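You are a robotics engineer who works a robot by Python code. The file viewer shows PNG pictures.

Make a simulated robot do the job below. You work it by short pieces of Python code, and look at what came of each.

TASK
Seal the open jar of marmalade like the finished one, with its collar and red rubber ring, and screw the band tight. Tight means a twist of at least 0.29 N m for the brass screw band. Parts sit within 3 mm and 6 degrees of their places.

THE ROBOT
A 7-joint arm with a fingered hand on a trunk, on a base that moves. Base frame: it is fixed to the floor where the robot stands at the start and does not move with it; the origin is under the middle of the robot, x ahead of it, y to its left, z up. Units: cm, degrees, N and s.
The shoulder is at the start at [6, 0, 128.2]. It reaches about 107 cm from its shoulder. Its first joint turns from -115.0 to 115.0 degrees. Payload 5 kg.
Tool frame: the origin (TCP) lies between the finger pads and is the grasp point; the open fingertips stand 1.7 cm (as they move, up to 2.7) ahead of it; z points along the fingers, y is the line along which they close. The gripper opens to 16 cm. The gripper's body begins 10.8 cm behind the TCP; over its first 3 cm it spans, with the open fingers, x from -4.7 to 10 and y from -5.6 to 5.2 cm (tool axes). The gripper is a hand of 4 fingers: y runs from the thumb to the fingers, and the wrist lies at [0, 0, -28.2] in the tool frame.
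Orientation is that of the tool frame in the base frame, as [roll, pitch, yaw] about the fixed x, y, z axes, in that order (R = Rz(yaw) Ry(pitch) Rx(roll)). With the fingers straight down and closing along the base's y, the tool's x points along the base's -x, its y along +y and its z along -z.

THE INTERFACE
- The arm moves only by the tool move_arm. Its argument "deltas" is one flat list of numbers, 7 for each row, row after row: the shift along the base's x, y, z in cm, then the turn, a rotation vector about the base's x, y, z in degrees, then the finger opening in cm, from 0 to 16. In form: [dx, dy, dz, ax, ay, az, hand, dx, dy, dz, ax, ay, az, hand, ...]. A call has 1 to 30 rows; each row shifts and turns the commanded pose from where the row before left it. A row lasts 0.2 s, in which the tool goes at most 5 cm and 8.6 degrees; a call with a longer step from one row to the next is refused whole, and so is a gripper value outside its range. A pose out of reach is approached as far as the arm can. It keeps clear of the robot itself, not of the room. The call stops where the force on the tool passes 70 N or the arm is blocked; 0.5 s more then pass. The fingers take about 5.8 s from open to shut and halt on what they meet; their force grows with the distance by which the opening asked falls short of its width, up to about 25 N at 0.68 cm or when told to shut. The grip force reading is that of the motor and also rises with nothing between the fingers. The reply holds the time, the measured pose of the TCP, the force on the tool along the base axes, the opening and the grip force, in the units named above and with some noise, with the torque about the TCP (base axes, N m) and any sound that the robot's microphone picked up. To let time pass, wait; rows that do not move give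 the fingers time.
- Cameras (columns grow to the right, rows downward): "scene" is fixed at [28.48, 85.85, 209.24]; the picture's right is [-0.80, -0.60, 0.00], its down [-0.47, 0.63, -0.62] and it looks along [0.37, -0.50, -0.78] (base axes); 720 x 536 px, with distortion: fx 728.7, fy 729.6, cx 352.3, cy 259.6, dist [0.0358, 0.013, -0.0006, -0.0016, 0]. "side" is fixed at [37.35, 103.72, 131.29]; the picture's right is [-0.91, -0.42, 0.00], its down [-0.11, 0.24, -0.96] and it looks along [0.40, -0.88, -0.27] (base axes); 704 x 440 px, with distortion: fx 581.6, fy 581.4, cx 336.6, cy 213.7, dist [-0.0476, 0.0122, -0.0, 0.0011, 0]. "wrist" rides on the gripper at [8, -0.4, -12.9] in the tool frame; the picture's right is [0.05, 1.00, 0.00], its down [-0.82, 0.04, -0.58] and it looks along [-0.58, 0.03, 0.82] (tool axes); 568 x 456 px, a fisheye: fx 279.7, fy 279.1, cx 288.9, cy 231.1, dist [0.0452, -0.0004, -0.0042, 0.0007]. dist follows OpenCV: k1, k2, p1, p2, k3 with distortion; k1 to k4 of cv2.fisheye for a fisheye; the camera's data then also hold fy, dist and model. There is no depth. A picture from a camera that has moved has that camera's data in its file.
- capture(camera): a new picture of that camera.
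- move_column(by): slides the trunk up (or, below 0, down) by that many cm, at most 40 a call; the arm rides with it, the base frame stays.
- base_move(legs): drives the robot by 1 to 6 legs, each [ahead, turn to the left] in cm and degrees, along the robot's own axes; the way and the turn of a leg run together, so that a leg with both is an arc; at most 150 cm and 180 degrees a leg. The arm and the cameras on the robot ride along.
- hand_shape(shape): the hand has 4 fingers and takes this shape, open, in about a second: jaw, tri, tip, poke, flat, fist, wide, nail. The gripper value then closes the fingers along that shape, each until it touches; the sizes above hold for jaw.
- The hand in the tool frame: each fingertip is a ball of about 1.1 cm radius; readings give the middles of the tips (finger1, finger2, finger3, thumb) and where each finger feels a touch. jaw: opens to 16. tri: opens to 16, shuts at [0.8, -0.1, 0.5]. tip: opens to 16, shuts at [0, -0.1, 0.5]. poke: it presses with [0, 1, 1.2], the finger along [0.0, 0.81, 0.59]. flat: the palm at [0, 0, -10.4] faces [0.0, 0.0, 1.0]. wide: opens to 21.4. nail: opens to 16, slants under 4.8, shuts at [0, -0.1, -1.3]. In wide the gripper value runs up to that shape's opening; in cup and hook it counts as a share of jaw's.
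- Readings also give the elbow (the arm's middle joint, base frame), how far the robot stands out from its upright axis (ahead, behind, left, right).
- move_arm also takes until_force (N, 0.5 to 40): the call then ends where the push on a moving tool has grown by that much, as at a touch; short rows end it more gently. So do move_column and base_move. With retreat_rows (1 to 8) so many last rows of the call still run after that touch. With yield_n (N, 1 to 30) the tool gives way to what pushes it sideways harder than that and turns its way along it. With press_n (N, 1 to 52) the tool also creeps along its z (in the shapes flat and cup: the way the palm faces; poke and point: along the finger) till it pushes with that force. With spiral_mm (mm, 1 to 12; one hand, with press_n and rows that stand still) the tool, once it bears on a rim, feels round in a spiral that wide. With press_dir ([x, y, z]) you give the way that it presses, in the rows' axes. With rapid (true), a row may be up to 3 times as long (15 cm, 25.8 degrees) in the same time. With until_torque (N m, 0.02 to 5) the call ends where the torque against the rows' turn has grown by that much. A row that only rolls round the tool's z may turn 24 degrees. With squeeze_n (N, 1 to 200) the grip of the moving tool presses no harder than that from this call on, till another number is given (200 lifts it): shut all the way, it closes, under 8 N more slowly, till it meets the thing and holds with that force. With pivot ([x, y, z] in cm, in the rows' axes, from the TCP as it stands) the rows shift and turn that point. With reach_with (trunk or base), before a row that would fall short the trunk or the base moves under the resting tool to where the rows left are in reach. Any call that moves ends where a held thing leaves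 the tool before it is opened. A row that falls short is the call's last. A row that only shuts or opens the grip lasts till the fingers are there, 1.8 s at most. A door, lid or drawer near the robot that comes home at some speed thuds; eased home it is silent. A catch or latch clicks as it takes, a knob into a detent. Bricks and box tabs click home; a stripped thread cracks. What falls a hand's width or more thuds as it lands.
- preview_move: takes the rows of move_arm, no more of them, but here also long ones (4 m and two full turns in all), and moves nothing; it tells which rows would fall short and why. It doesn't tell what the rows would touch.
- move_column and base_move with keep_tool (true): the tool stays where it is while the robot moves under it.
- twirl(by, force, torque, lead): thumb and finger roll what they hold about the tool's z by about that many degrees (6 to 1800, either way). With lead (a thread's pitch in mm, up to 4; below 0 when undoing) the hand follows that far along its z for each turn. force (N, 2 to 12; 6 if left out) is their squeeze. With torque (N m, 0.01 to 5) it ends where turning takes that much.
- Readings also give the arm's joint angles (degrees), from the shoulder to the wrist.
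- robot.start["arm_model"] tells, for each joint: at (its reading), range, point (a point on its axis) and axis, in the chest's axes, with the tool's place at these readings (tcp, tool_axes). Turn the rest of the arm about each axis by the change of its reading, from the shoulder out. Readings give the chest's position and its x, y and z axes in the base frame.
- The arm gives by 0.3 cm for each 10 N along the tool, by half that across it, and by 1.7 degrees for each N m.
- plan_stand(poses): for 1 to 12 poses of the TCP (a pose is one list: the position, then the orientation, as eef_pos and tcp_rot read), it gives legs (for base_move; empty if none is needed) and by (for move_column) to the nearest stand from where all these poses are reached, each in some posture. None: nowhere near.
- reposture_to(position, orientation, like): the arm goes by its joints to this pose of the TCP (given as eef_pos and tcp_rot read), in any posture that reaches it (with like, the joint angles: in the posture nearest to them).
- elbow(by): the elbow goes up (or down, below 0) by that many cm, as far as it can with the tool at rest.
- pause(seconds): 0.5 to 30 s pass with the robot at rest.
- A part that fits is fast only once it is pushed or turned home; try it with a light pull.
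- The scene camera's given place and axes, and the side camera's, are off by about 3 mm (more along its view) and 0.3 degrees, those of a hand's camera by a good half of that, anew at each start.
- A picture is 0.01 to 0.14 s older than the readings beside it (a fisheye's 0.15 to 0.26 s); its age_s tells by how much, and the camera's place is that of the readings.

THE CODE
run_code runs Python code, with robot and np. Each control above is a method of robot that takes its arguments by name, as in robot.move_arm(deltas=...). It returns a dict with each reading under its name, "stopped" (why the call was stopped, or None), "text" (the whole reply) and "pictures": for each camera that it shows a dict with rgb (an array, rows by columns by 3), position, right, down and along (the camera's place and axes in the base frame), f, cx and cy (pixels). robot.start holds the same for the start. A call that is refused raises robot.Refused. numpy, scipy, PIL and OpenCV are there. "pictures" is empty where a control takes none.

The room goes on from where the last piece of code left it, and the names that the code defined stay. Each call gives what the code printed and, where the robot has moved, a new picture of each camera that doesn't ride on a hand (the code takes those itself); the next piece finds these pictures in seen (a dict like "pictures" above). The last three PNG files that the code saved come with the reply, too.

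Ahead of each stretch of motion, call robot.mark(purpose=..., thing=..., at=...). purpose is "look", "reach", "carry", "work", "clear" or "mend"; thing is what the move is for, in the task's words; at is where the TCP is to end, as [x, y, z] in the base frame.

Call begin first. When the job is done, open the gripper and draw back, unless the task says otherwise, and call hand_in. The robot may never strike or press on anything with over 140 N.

Request:
begin()

```text
The code runs in /workdir/runs/start0.
clock: 0.0
eef_pos: [47.04, -23.39, 118.93]
tcp_rot: [180.0, 0.0, -180.0]
contact_force: [-0.2, 0.9, -0.4]
ft_torque: [0.01, -0.01, 0.0]
finger_gap: 16.02
grip_force: 0.2
shape: jaw
fingertips: [[3.03, 8.96, 0.7], [-0.02, 9.06, 0.68], [-3.01, 9.03, 0.7], [0.06, -9.22, 0.54]]
joint angles: [34.2, 12.3, 5.0, 110.8, -19.5, 66.8, -136.9]
elbow: [16.34, -6.56, 165.04]
trunk travel left (down, up): [-89.1, 9.9]
robot x, y, heading: [-0.34, -0.01, 0.1]
stands out: [53.6, 30.2, 34.5, 34.5]
chest position: [-0.05, -0.01, 128.27]
chest axes: [[1.0, 0.0, 0.0], [0.0, 1.0, 0.0], [0.0, 0.0, 1.0]]
at 0 s; pictures: scene, side
```

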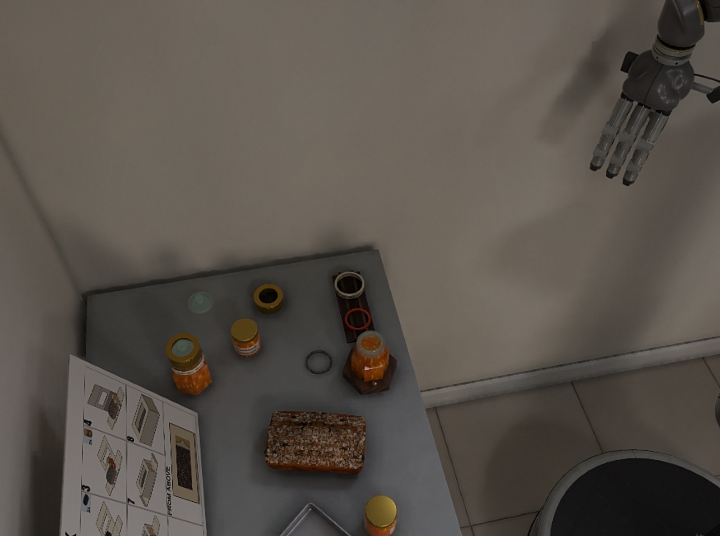

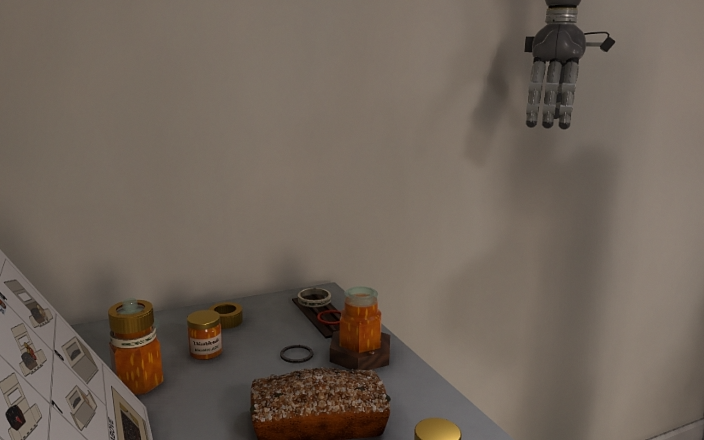

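```python
from PIL import Image
import cv2, os
print(robot.start.keys())
print(robot.start['arm_model'])
P=robot.start['pictures']
for k,v in P.items():
    print(k,{a:b for a,b in v.items() if a!='rgb'})
def crop(p,box,s,name,gain=1.0):
    im=p['rgb'] if isinstance(p,dict) else p
    x0,y0,x1,y1=box
    c=im[y0:y1,x0:x1].astype(np.float32)*gain
    c=cv2.resize(c,None,fx=s,fy=s,interpolation=cv2.INTER_CUBIC)
    Image.fromarray(np.clip(c,0,255).astype(np.uint8)).save(name)
crop(P['scene'],(150,250,420,420),5,'a.png',1.7)
crop(P['side'],(90,260,410,410),4,'b.png',1.7)
w=robot.capture(camera='wrist')
print(w.keys())
Image.fromarray(w['pictures']['wrist']['rgb']).save('c.png')
```

```text
dict_keys(['stopped', 'text', 'clock', 'eef_pos', 'tcp_rot', 'contact_force', 'ft_torque', 'finger_gap', 'grip_force', 'shape', 'fingertips', 'joint angles', 'elbow', 'trunk travel left (down, up)', 'robot x, y, heading', 'stands out', 'chest position', 'chest axes', 'pictures', 'arm_model'])
{'at': [34.17, 12.26, 4.97, 110.84, -19.53, 66.82, -136.88], 'range': [[-112.0, 112.0], [-18.0, 155.0], [-147.0, 147.0], [2.0, 147.0], [-164.0, 164.0], [-164.0, 164.0], [-172.0, 172.0]], 'point': [[6.0, 0.0, -9.99], [6.0, 0.0, 0.01], [8.03, -1.38, 11.35], [16.17, -6.49, 36.98], [27.27, -12.65, 33.43], [46.94, -23.39, 18.85], [46.94, -23.39, 11.85]], 'axis': [[0.0, 0.0, -1.0], [0.5616, 0.8274, 0.0], [0.1756, -0.1192, 0.9772], [0.4896, 0.8718, 0.0184], [0.7357, -0.4016, -0.5453], [0.6321, 0.5918, -0.5003], [0.0, -0.0002, -1.0]], 'slides': [False, False, False, False, False, False, False], 'tcp': [46.94, -23.4, -9.32], 'tool_axes': [[-1.0, 0.0001, 0.0], [0.0001, 1.0, -0.0002], [0.0, -0.0002, -1.0]]}
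scene {'position': array([ 28.48,  85.85, 209.24]), 'right': array([-0.7999, -0.6002,  0.    ]), 'down': array([-0.4702,  0.6266, -0.6215]), 'along': array([ 0.373 , -0.4971, -0.7834]), 'f': 728.7, 'cx': 352.3, 'cy': 259.6, 'fy': 729.6, 'dist': array([ 0.0358,  0.013 , -0.0006, -0.0016,  0.    ]), 'model': 'radial', 'age_s': 0.038}
wrist {'position': array([ 38.96, -23.98, 131.81]), 'right': array([-0.0514,  0.9987, -0.0013]), 'down': array([0.8157, 0.0427, 0.577 ]), 'along': array([ 0.5763,  0.0285, -0.8168]), 'f': 279.7, 'cx': 288.9, 'cy': 231.1, 'fy': 279.1, 'dist': array([ 0.0452, -0.0004, -0.0042,  0.0007]), 'model': 'fisheye', 'age_s': 0.244}
side {'position': array([ 37.35, 103.72, 131.29]), 'right': array([-0.9086, -0.4176,  0.    ]), 'down': array([-0.1125,  0.2448, -0.963 ]), 'along': array([ 0.4021, -0.875 , -0.2694]), 'f': 581.6, 'cx': 336.6, 'cy': 213.7, 'fy': 581.4, 'dist': array([-0.0476,  0.0122, -0.    ,  0.0011,  0.    ]), 'model': 'radial', 'age_s': 0.025}
dict_keys(['stopped', 'text', 'taken', 'pictures'])
at 0 s; pictures: a.png, b.png, c.png
```

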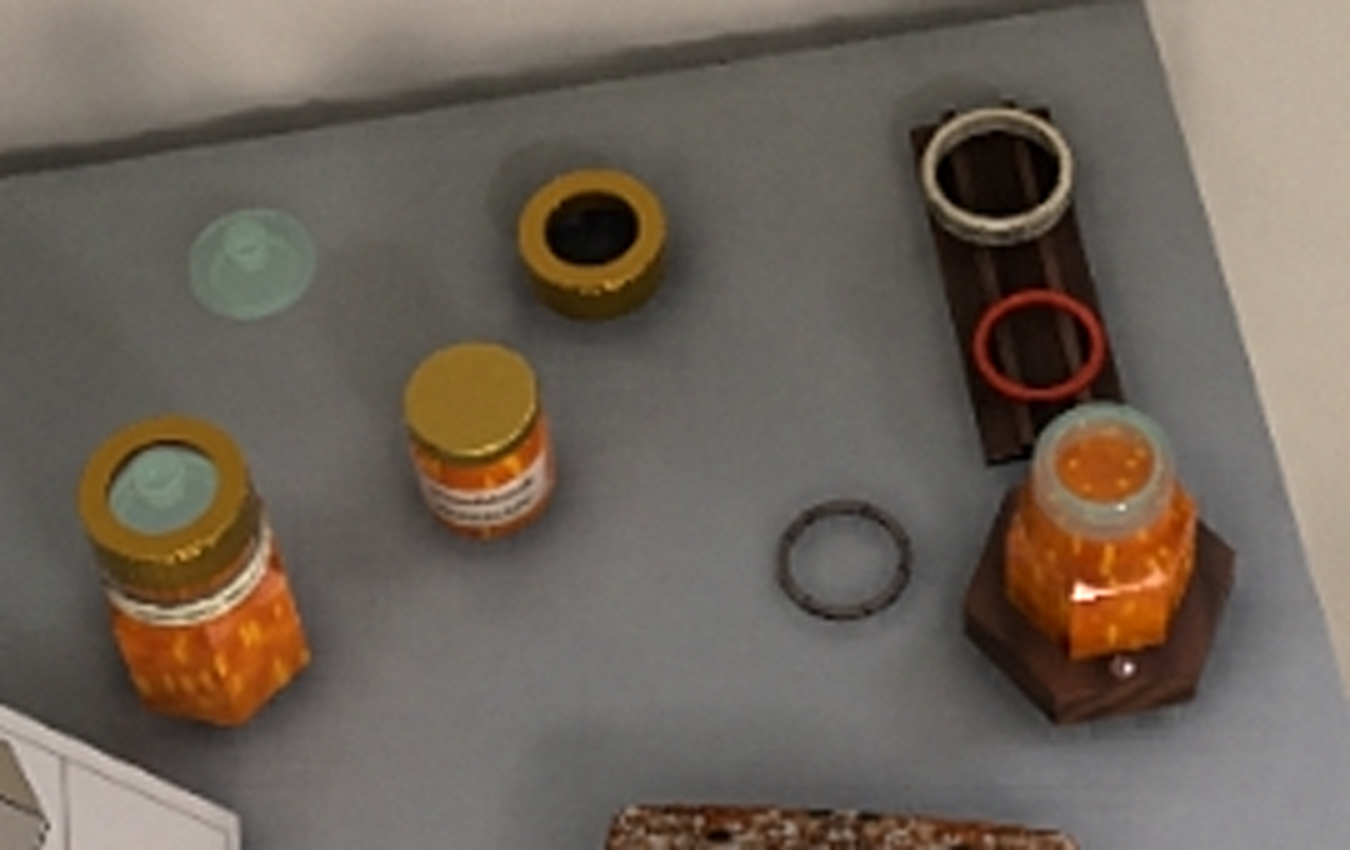

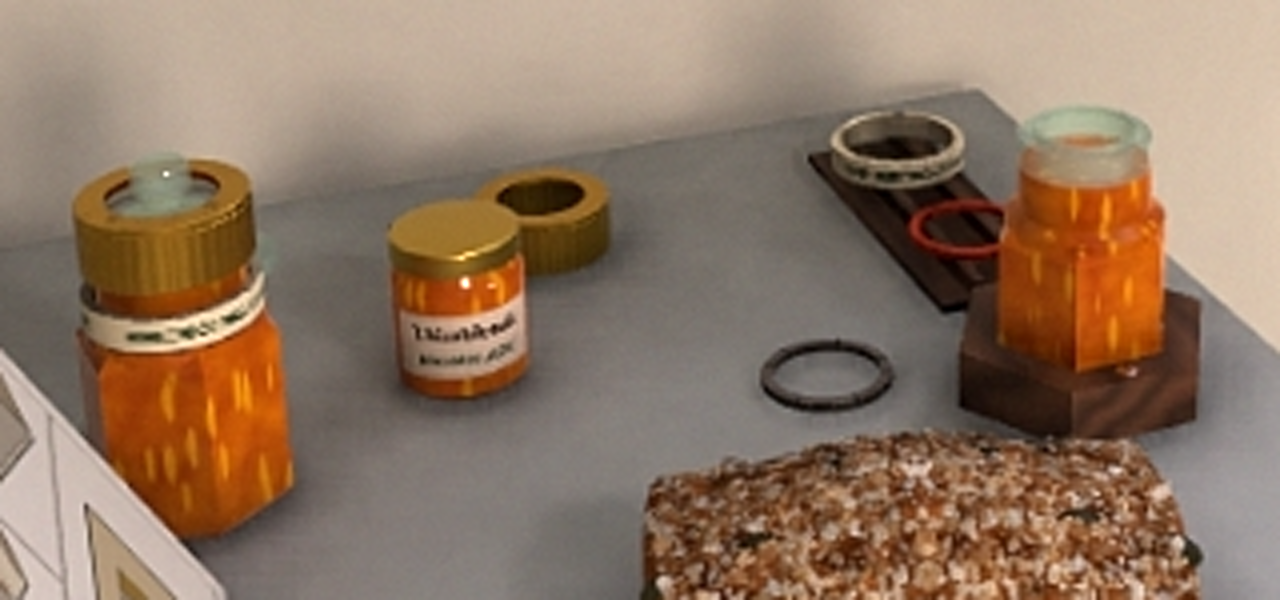

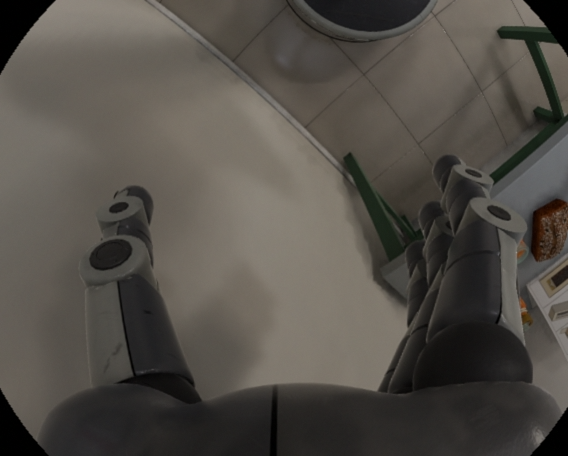

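```python
from scipy.spatial.transform import Rotation as Rot
from scipy.optimize import least_squares
def Kof(p): return np.array([[p['f'],0,p['cx']],[0,p['fy'],p['cy']],[0,0,1.]])
def Rof(p): return np.array([p['right'],p['down'],p['along']])
def ray(p,uv):
    uv=np.array(uv,float).reshape(-1,1,2)
    if p['model']=='fisheye': n=cv2.fisheye.undistortPoints(uv,Kof(p),np.array(p['dist'],float))
    else: n=cv2.undistortPoints(uv,Kof(p),np.array(p['dist'],float))
    n=n.reshape(-1,2); d=np.c_[n,np.ones(len(n))]@Rof(p)
    return d/np.linalg.norm(d,axis=1,keepdims=True)
def proj(p,X):
    X=np.array(X,float).reshape(-1,3); c=(X-p['position'])@Rof(p).T
    if p['model']=='fisheye':
        r=np.hypot(c[:,0],c[:,1]); th=np.arctan2(r,c[:,2]); k=p['dist']
        td=th*(1+k[0]*th**2+k[1]*th**4+k[2]*th**6+k[3]*th**8)
        return np.c_[p['cx']+p['f']*td*c[:,0]/r,p['cy']+p['fy']*td*c[:,1]/r]
    u,_=cv2.projectPoints(c,np.zeros(3),np.zeros(3),Kof(p),np.array(p['dist'],float)); return u.reshape(-1,2)
def onz(p,uv,z):
    d=ray(p,uv); t=(z-p['position'][2])/d[:,2]; return p['position']+d*t[:,None]
def tri(obs):
    A=np.zeros((3,3));b=np.zeros(3);L=[]
    for p,uv in obs:
        d=ray(p,uv)[0];M=np.eye(3)-np.outer(d,d);A+=M;b+=M@p['position'];L.append((M,p['position']))
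    X=np.linalg.solve(A,b); return X,[float(np.linalg.norm(M@(X-o))) for M,o in L]
def avg(cam,n=12):
    ims=[]
    for i in range(n):
        p=robot.capture(camera=cam)['pictures'][cam]; ims.append(p['rgb'].astype(np.float32))
    p=dict(p); p['rgb']=np.mean(ims,0); return p
S0=avg('scene',20); D0=avg('side',20)
np.set_printoptions(precision=2,suppress=True)
sc=lambda x,y:(150+(x+.5)/5-.5,250+(y+.5)/5-.5)
sd=lambda x,y:(90+(x+.5)/4-.5,260+(y+.5)/4-.5)
for n,a,b in [('jar top',(1103,459),(1085,127)),('collar',(997,167),(897,136)),('red',(1039,345),(970,228)),('grey',(845,560),(827,374)),('band',(592,229),(540,193)),('small',(471,398),(455,227)),('fin',(165,487),(163,193)),('corner',(1143,-2),(975,89)),('screw',(1123,667),(1128,371))]:
    print(n,tri([(S0,sc(*a)),(D0,sd(*b))]))
crop(S0,(320,260,410,400),9,'a.png',1.8)
crop(D0,(280,275,400,380),10,'b.png',1.8)
crop(S0,(50,340,220,536),5,'c.png',1.6)
```

```text
jar top (array([68.45, 27.14, 95.82]), [8.042291321076547e-05, 8.04229132584931e-05])
collar (array([83.24, 14.03, 87.59]), [0.009871839383824334, 0.00987183938384614])
red (array([76.93, 19.53, 86.56]), [0.02207414545029715, 0.02207414545031155])
grey (array([77.53, 31.48, 85.3 ]), [0.026967414623770152, 0.026967414623787617])
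band (array([94.52, 26.59, 87.75]), [0.009615554128004192, 0.009615554127997982])
small (array([90.94, 37.15, 91.44]), [0.0517644508430671, 0.05176445084309197])
fin (array([94.12, 48.84, 97.14]), [0.04077414692190595, 0.040774146921908345])
corner (array([85.06,  1.17, 84.82]), [0.15056793368080354, 0.15056793368079918])
screw (array([65.49, 29.71, 87.35]), [0.03571590449080513, 0.03571590449081441])
at 0 s; pictures: a.png, b.png, c.png
```

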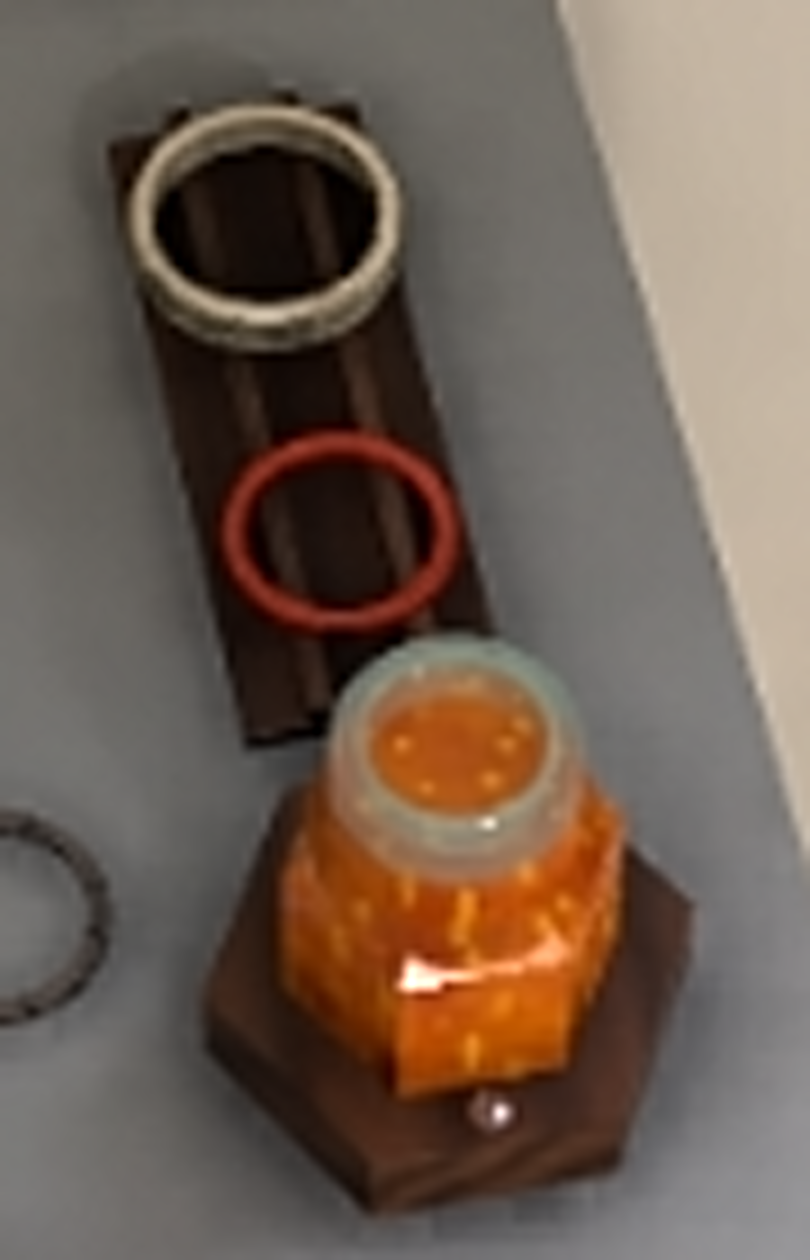

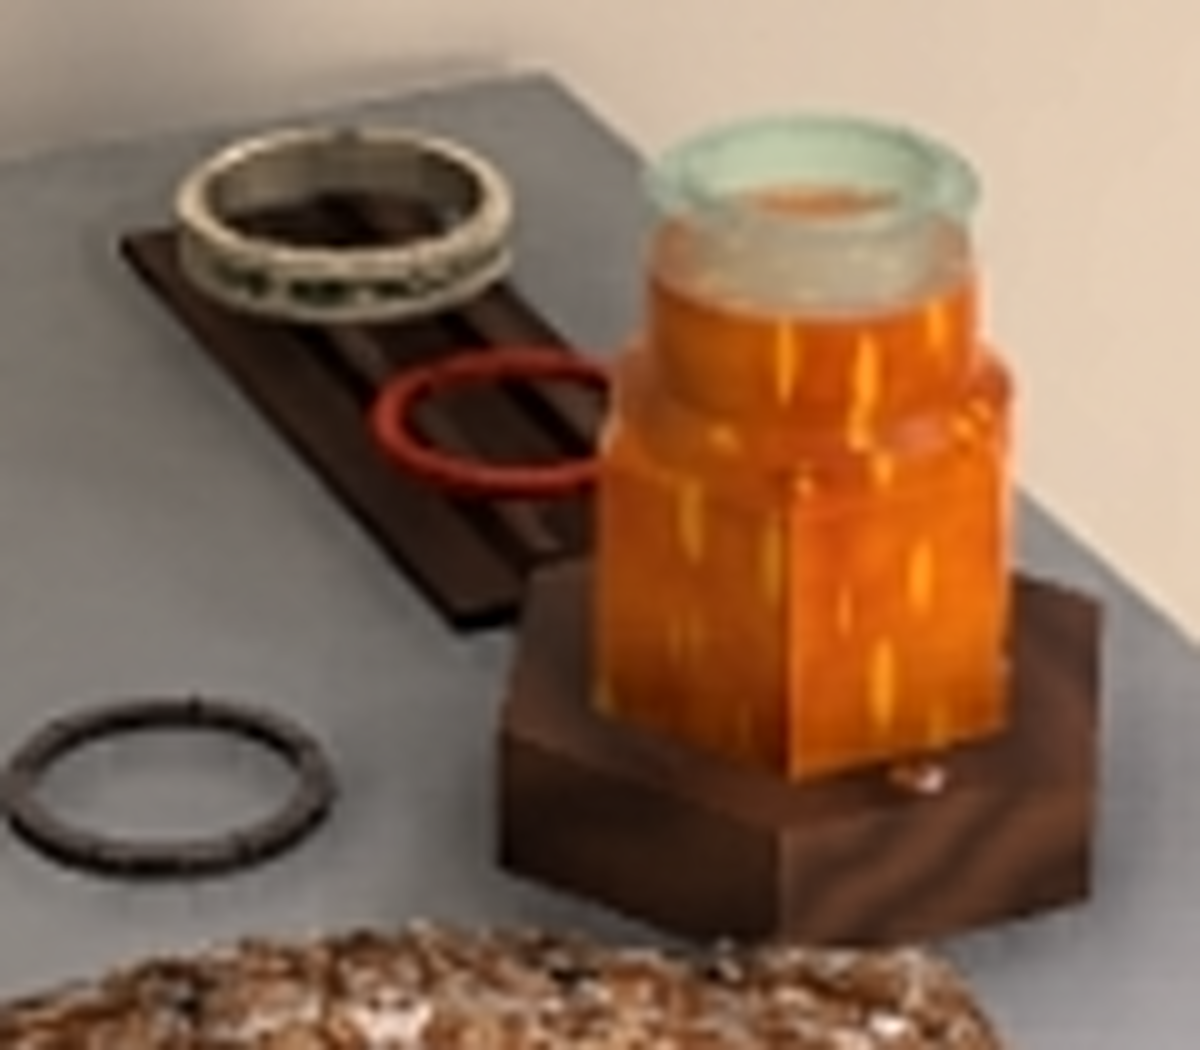

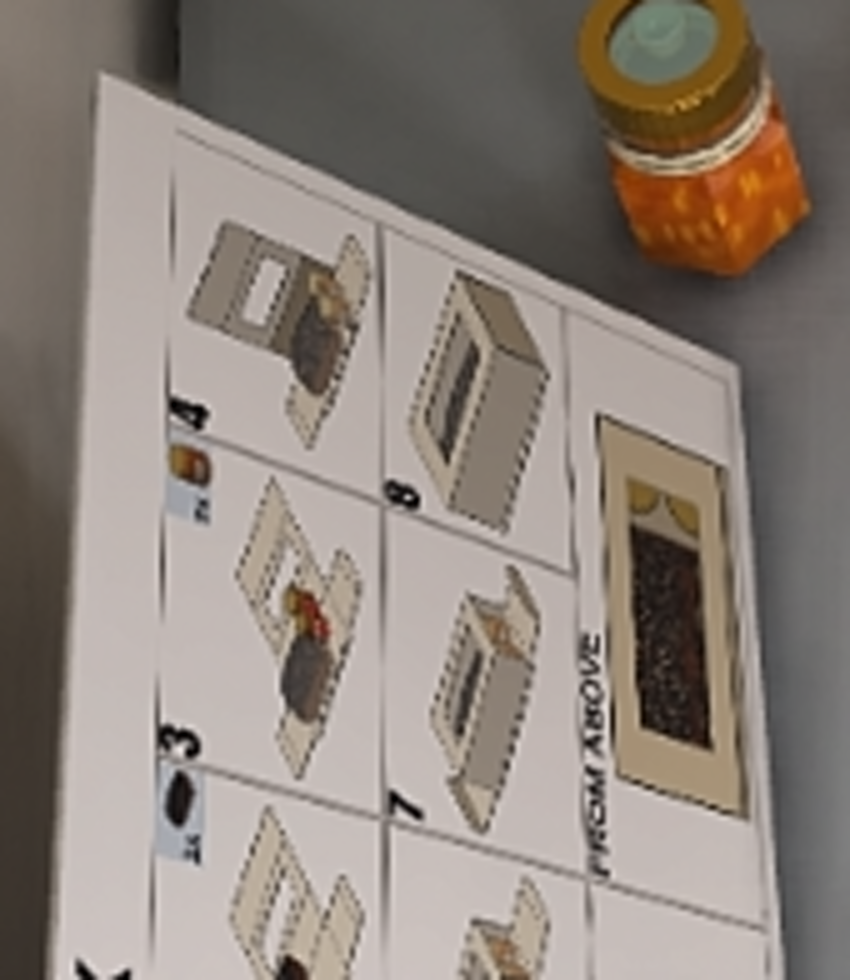

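```python
crop(S0,(155,275,295,400),9,'a.png',2.0)
crop(D0,(100,290,250,400),9,'b.png',2.0)
# rectified top view of the table plane
def topview(p,z,xr,yr,s,name,gain=1.8):
    xs=np.arange(xr[1],xr[0],-1/s); ys=np.arange(yr[1],yr[0],-1/s)
    Y,X=np.meshgrid(ys,xs); uv=proj(p,np.c_[X.ravel(),Y.ravel(),np.full(X.size,z)]).astype(np.float32)
    im=cv2.remap(p['rgb'].astype(np.float32),uv[:,0].reshape(X.shape),uv[:,1].reshape(X.shape),cv2.INTER_CUBIC)
    im=np.clip(im*gain,0,255).astype(np.uint8)
    if name: Image.fromarray(im).save(name)
    return im
im=topview(S0,85,(0,140),(-40,100),7,None)
for x in range(0,141,20): cv2.line(im,(0,(140-x)*7),(980,(140-x)*7),(255,255,0),1); cv2.putText(im,f'x{x}',(2,(140-x)*7-2),0,.5,(255,255,0))
for y in range(-40,101,20): cv2.line(im,((100-y)*7,0),((100-y)*7,980),(255,255,0),1); cv2.putText(im,f'y{y}',((100-y)*7+2,14),0,.5,(255,255,0))
Image.fromarray(im).save('c.png')
print('table', onz(S0,[(378,249),(463,535),(86,295),(85,355)],85))
print('wall base', onz(S0,[(425,407),(719,353)],0))
```

```text
table [[ 84.89   1.24  85.  ]
 [ 37.68  42.77  85.  ]
 [126.33  47.82  85.  ]
 [115.2   57.52  85.  ]]
wall base [[ 74.15 -13.27   0.  ]
 [  7.58 -88.16   0.  ]]
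at 0 s; pictures: a.png, b.png, c.png
```

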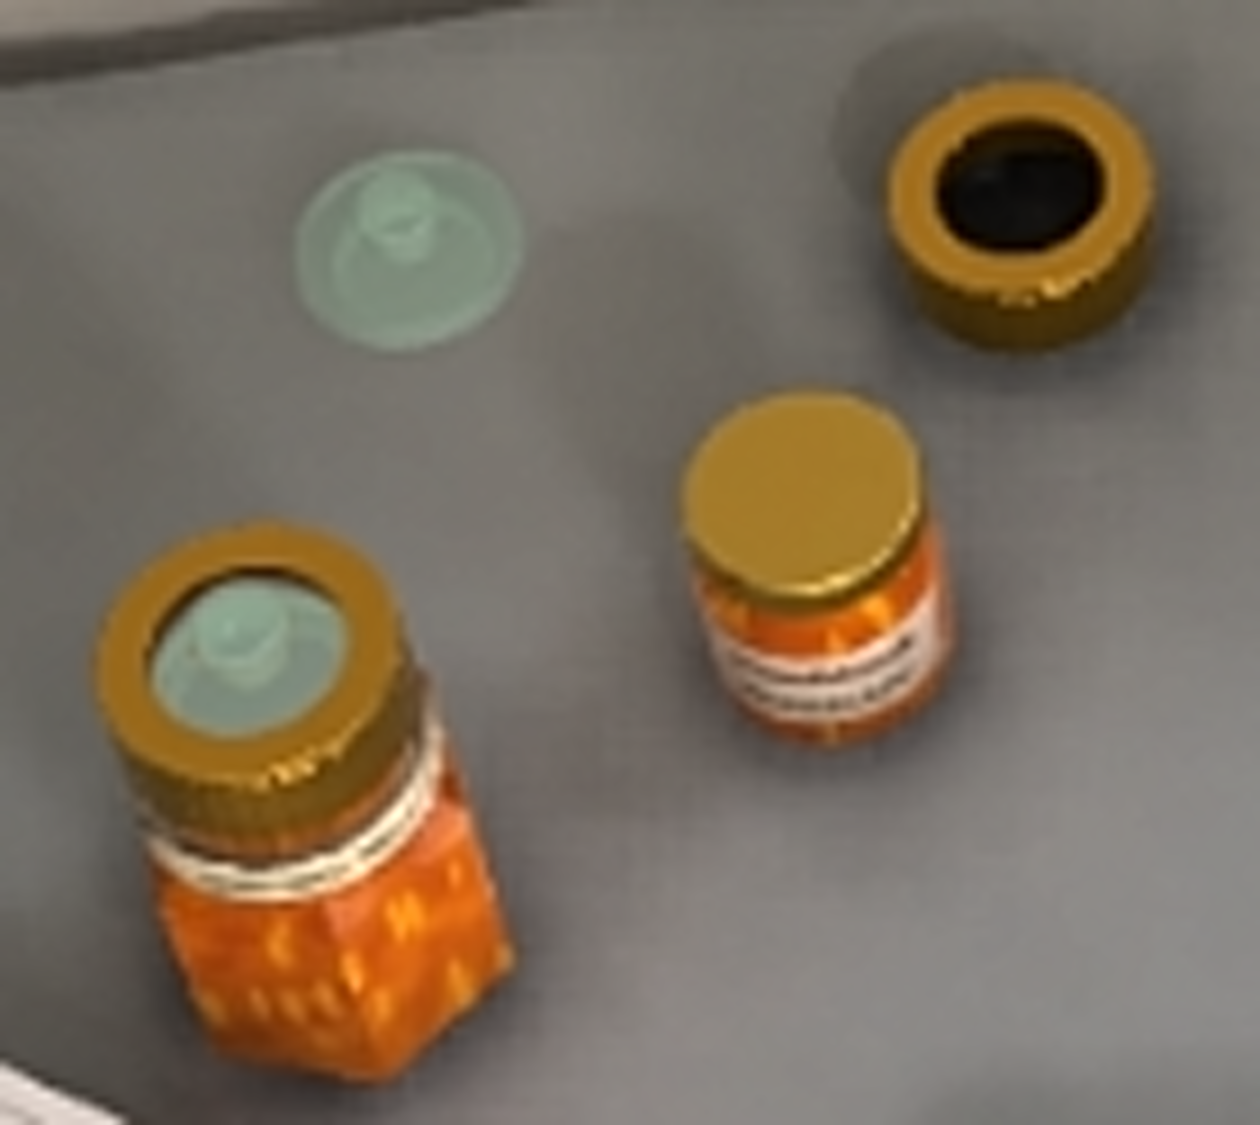

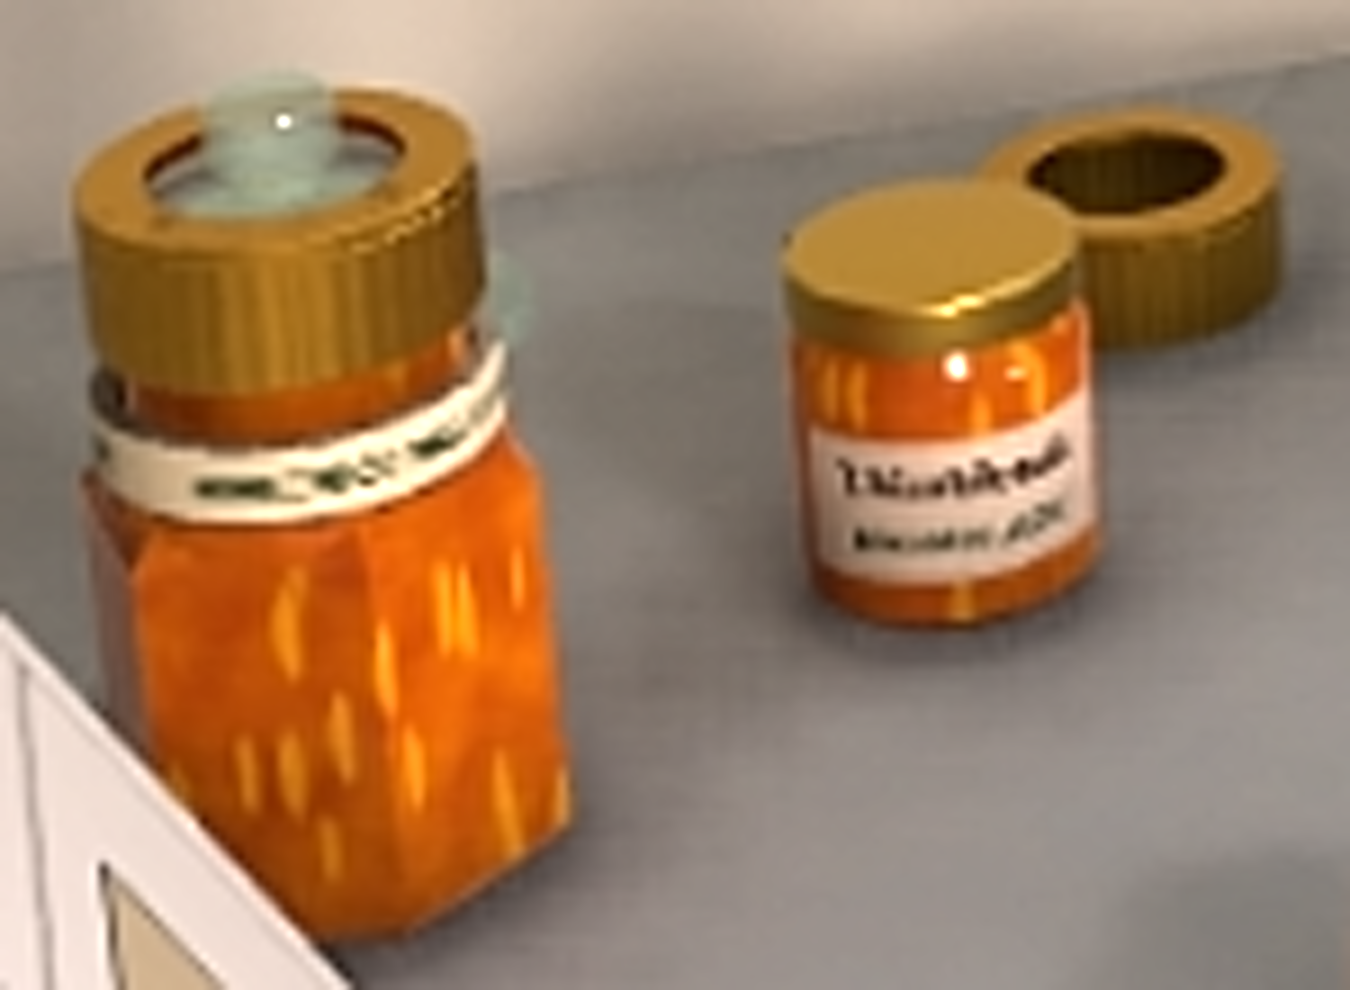

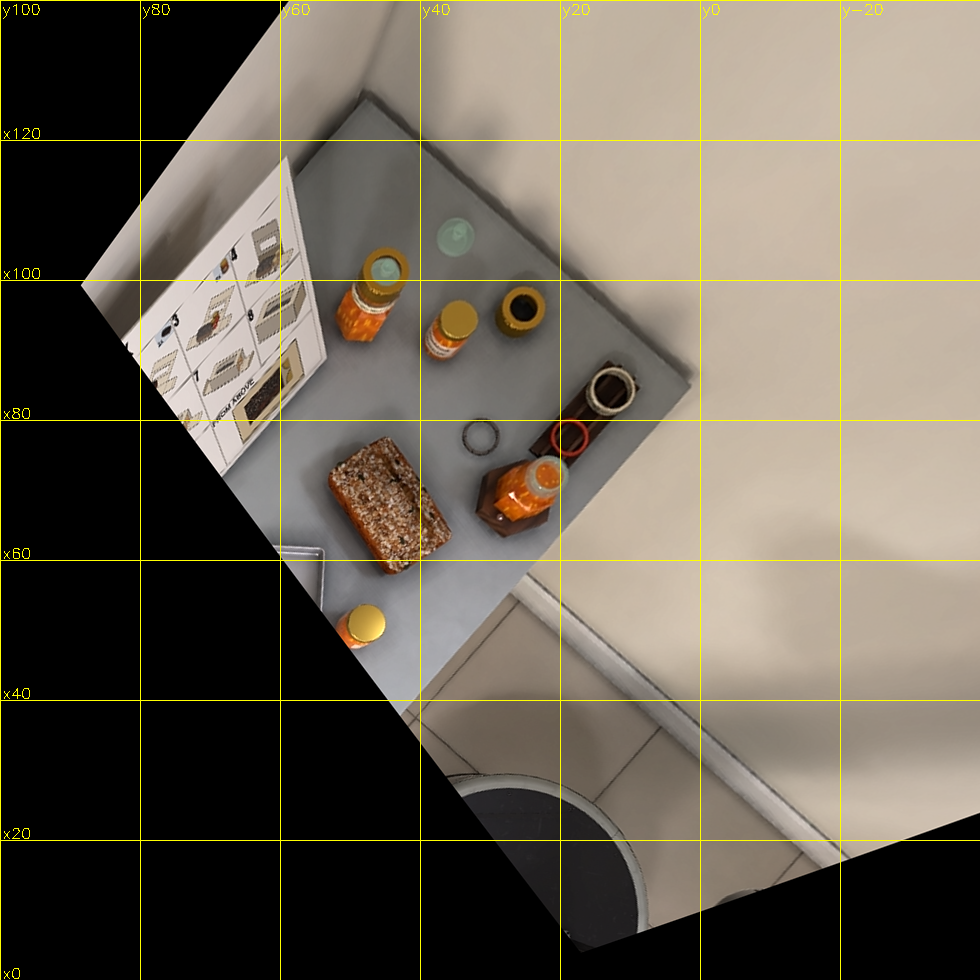

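```python
W0=w['pictures']['wrist']
U=np.array([0.6646,0.7472,0]);V=np.array([-0.7472,0.6646,0])
uv=lambda X:np.c_[np.atleast_2d(X)@U,np.atleast_2d(X)@V]
print('feet',uv(onz(W0,[(349,154),(499,32),(396,256),(225,60),(305,130)],1)))
for z in (10,20,25,30,35,40):
    a=onz(S0,[(540,520),(560,485),(600,458),(640,451),(690,462),(715,477)],z); b=onz(W0,[(295,8),(320,28),(363,38),(405,30),(430,12)],z)
    print(z,np.hypot(a[:,0]+.34,a[:,1]),np.hypot(b[:,0]+.34,b[:,1]))
def circ(c,r,n=120,R=None):
    t=np.linspace(0,2*np.pi,n,endpoint=False); q=np.c_[r*np.cos(t),r*np.sin(t),0*t]
    if R is not None: q=q@R.T
    return np.array(c)+q
def overlay(p,box,s,circs,name,gain=1.8,pts=None,n=72):
    x0,y0,x1,y1=box
    c=cv2.resize(p['rgb'][y0:y1,x0:x1].astype(np.float32)*gain,None,fx=s,fy=s,interpolation=cv2.INTER_CUBIC)
    c=np.ascontiguousarray(np.clip(c,0,255).astype(np.uint8))
    cols=[(0,255,0),(0,255,255),(255,0,255),(60,60,255),(255,255,0),(255,255,255)]
    for i,cc in enumerate(circs):
        q=(proj(p,circ(cc[0],cc[1],n,cc[2] if len(cc)>2 else None))-[x0,y0]+.5)*s-.5
        for a in q: cv2.circle(c,(int(round(a[0])),int(round(a[1]))),1,cols[i%6],-1)
    if pts is not None:
        for a in (proj(p,pts)-[x0,y0]+.5)*s-.5: cv2.drawMarker(c,(int(round(a[0])),int(round(a[1]))),(255,0,0),0,10,1)
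    if name: Image.fromarray(c).save(name)
    return c
C=[((68.45,27.14,95.82),2.53),((68.45,27.14,95.82),1.9),((83.24,14.03,87.55),3.12),((83.24,14.03,87.55),2.65),((83.24,14.03,86.3),3.12),((76.93,19.53,86.56),2.4),((68.45,27.14,92.5),2.53),((68.45,27.14,94.2),2.53)]
overlay(S0,(320,260,410,400),9,C,'a.png'); overlay(D0,(280,275,400,380),10,C,'b.png')
C=[((94.52,26.59,87.75),3.03),((94.52,26.59,85),3.03),((94.52,26.59,87.75),1.95)]
lc=onz(S0,[(155+411/9-.5,275+250/9-.5)],85.7)[0];print(lc)
C+=[(lc,2.6),((lc[0],lc[1],85),1.8),((lc[0],lc[1],87.3),1.0),((94.12,48.84,97.14),3.03),((94.12,48.84,94.4),3.03)]
overlay(S0,(155,275,295,400),9,C,'c.png')
def rpy(yaw): return [180,0,180+yaw]
poses=[[83.2,14,87.4]+rpy(-41.7),[68.45,27.14,93]+rpy(-41.7),[68.45,27.14,104]+rpy(-41.7),[105.6,35.3,87]+rpy(-41.7),[105.6,35.3,102]+rpy(-41.7)]
print(robot.plan_stand(poses=poses)['text'])
```

```text
feet [[ 61.04 -56.87]
 [ 62.    45.43]
 [135.35 -76.66]
 [-11.77 -65.15]
 [ 37.14 -64.09]]
10 [29.05 31.21 34.6  37.47 39.66 39.7 ] [29.74 29.4  29.05 31.45 34.65]
20 [29.47 29.79 30.96 32.4  33.52 33.28] [30.9  30.75 29.6  29.94 31.23]
25 [29.9  29.36 29.37 30.01 30.5  30.09] [31.5  31.42 29.95 29.36 29.72]
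30 [30.48 29.13 27.97 27.75 27.53 26.91] [32.11 32.1  30.35 28.92 28.36]
35 [31.2  29.1  26.79 25.64 24.61 23.76] [32.73 32.78 30.8  28.62 27.18]
40 [32.04 29.27 25.86 23.73 21.77 20.63] [33.35 33.46 31.3  28.46 26.21]
[105.66  35.28  85.7 ]
legs: [[0.0, 11.3], [38.24, 0.0], [0.0, -11.3]]
by: 0.0
at 0 s; pictures: scene, side, a.png, b.png, c.png
```

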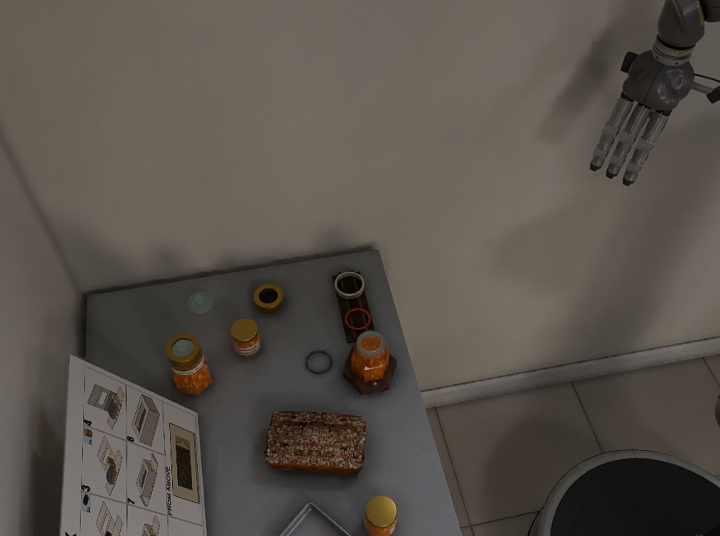

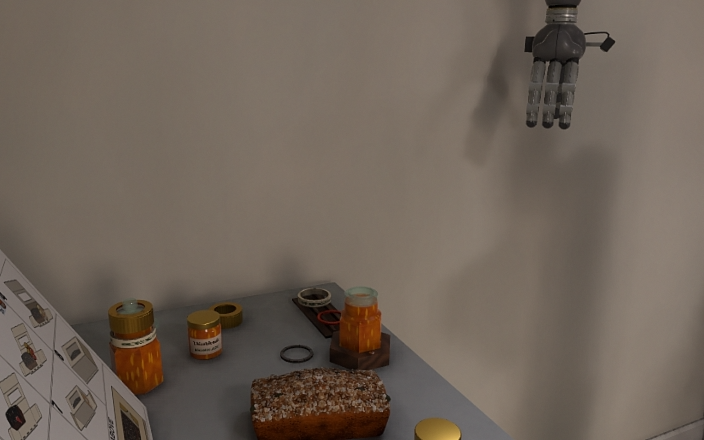

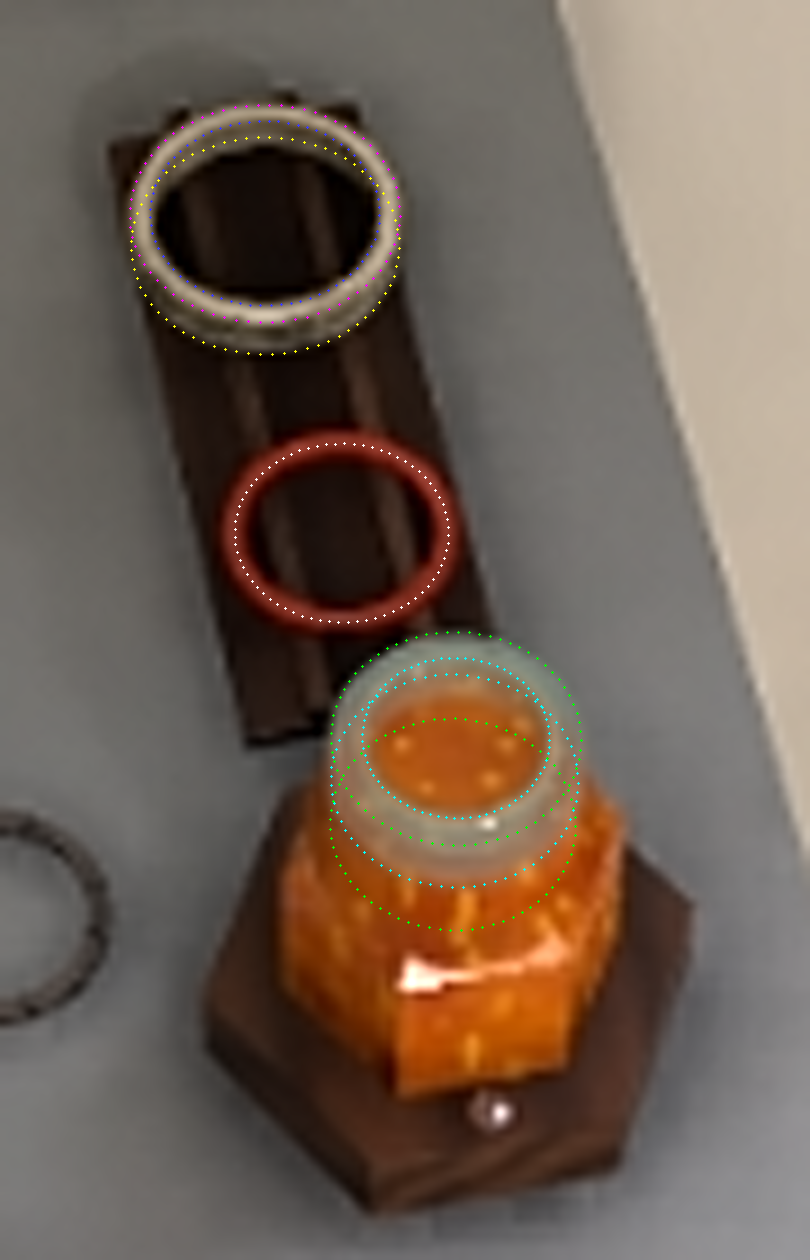

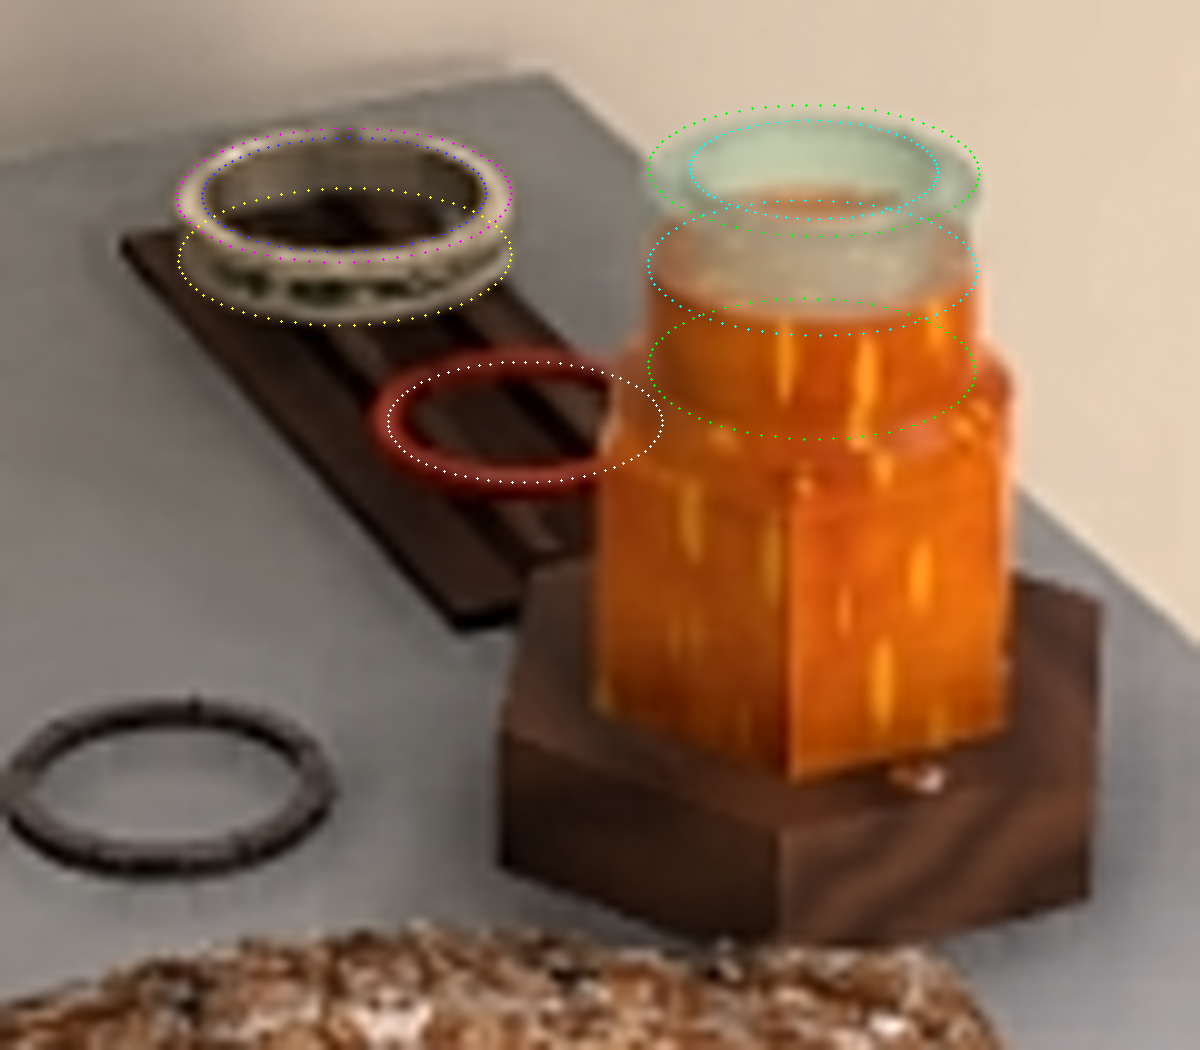

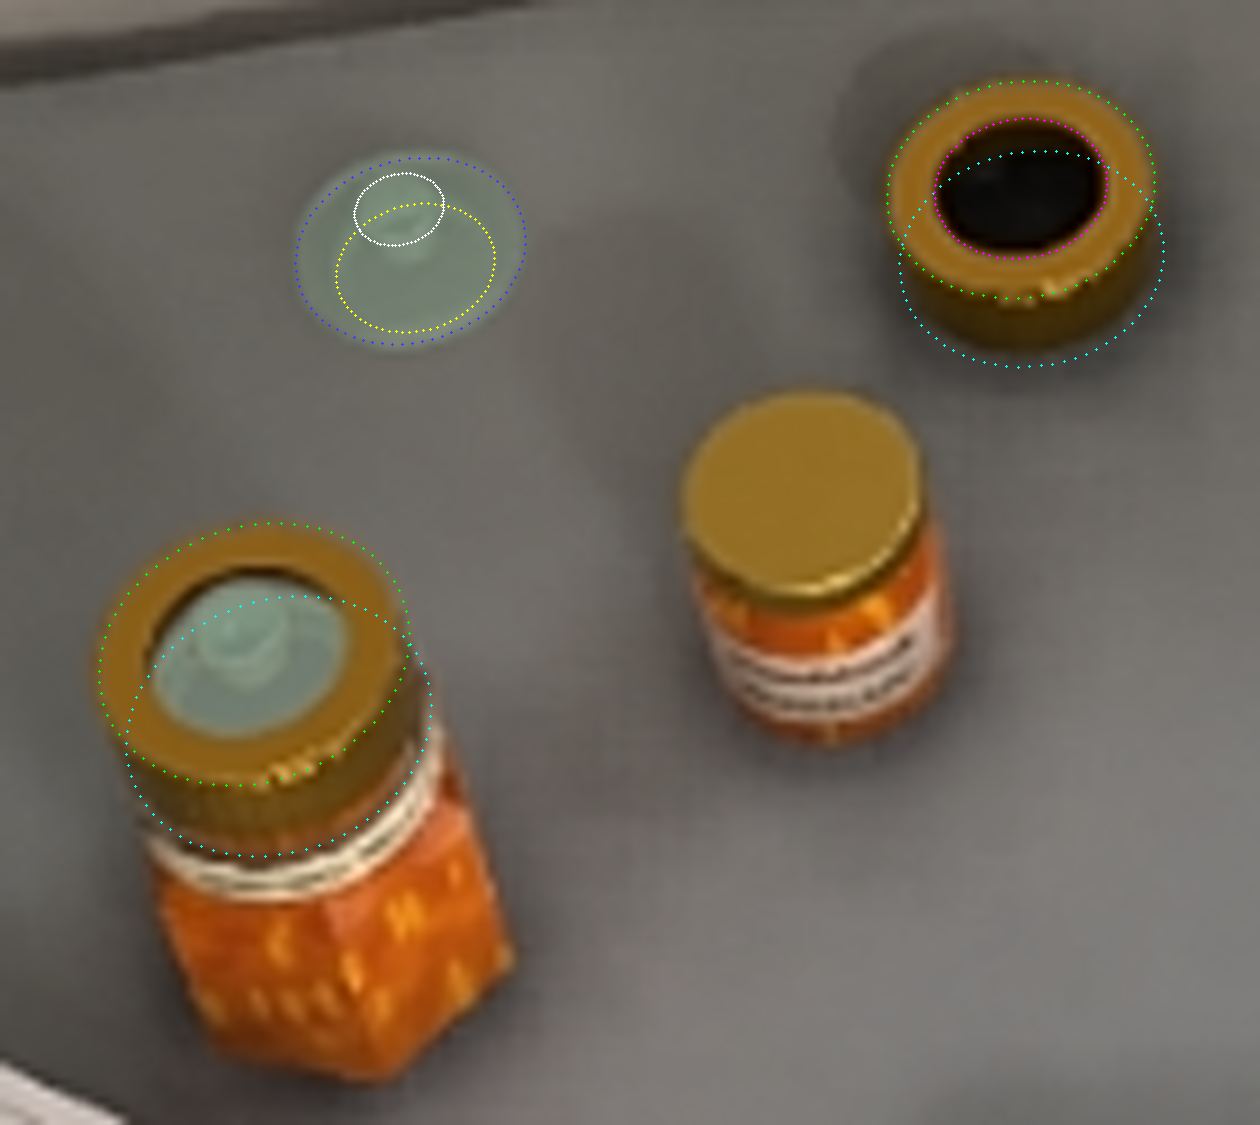

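```python
crop(S0,(580,0,720,190),6,'a.png',1.8); crop(D0,(510,0,630,135),7,'b.png',1.8)
print(tri([(S0,(621,70)),(D0,(525,51))]),tri([(S0,(628,52)),(D0,(526,37))]))
AM=robot.start['arm_model']
def fk(q):
    R=np.eye(3);t=np.zeros(3);pts=[]
    for i in range(7):
        p=np.array(AM['point'][i]);Ri=Rot.from_rotvec(np.array(AM['axis'][i])*np.radians(q[i]-AM['at'][i])).as_matrix()
        pts.append(R@p+t); t=R@(p-Ri@p)+t; R=R@Ri
    return R@np.array(AM['tcp'])+t,R@np.array(AM['tool_axes']).T,pts
R0=np.diag([-1.,1,-1])
def Rz(a): return Rot.from_euler('z',a,degrees=True).as_matrix()
def ik(p,yaw,base,q0):
    Rb=Rz(base[2]); pc=Rb.T@(np.array(p)-[base[0],base[1],128.27])-[.29,0,0]; Rc=Rb.T@Rz(yaw)@R0
    def f(q):
        a,R,_=fk(q); return np.r_[a-pc,Rot.from_matrix(R@Rc.T).as_rotvec()*30,q[2]*.01]
    r=least_squares(f,q0); return r.x,r.cost
base=(33.3,4.2,14.1)
for p in [(79,15.6,112),(83.2,14,87.4),(68.45,27.14,93.5),(68.45,27.14,104),(105.6,35.3,87.5),(105.6,35.3,100),(94.5,26.6,87)]:
    print(p,ik(p,-41.7,base,[0,20,0,100,0,50,-100]))
```

```text
(array([ 53.56, -23.73, 131.55]), [0.001815620096012599, 0.0018156200960366498]) (array([ 53.74, -24.96, 134.34]), [0.006963767389334607, 0.006963767389337828])
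(79, 15.6, 112) (array([  0.1 ,  10.06,   0.  , 125.89, -13.52,  51.33, -47.82]), np.float64(2.2732031661550724e-25))
(83.2, 14, 87.4) (array([  3.4 ,  45.71,  -0.  , 119.07,  -4.41,  17.6 , -42.05]), np.float64(2.3260626713714158e-27))
(68.45, 27.14, 93.5) (array([-22.3 ,  31.59,   0.  , 135.76,  -3.67,  14.63, -15.59]), np.float64(1.0118715766709027e-17))
(68.45, 27.14, 104) (array([-22.3 ,  14.73,  -0.  , 136.4 ,  -8.55,  33.47, -20.46]), np.float64(1.1199697633463949e-21))
(105.6, 35.3, 87.5) (array([ -9.97,  73.71,  -0.  ,  51.89, -17.27,  63.74, -41.51]), np.float64(5.3201334779651416e-21))
(105.6, 35.3, 100) (array([ -9.97,  61.72,  -0.  ,  56.27, -20.31,  73.02, -44.55]), np.float64(9.157599783753799e-27))
(94.5, 26.6, 87) (array([ -6.65,  56.69,  -0.  ,  90.87,  -9.67,  37.66, -37.24]), np.float64(4.699716076018548e-28))
at 0 s; pictures: a.png, b.png
```

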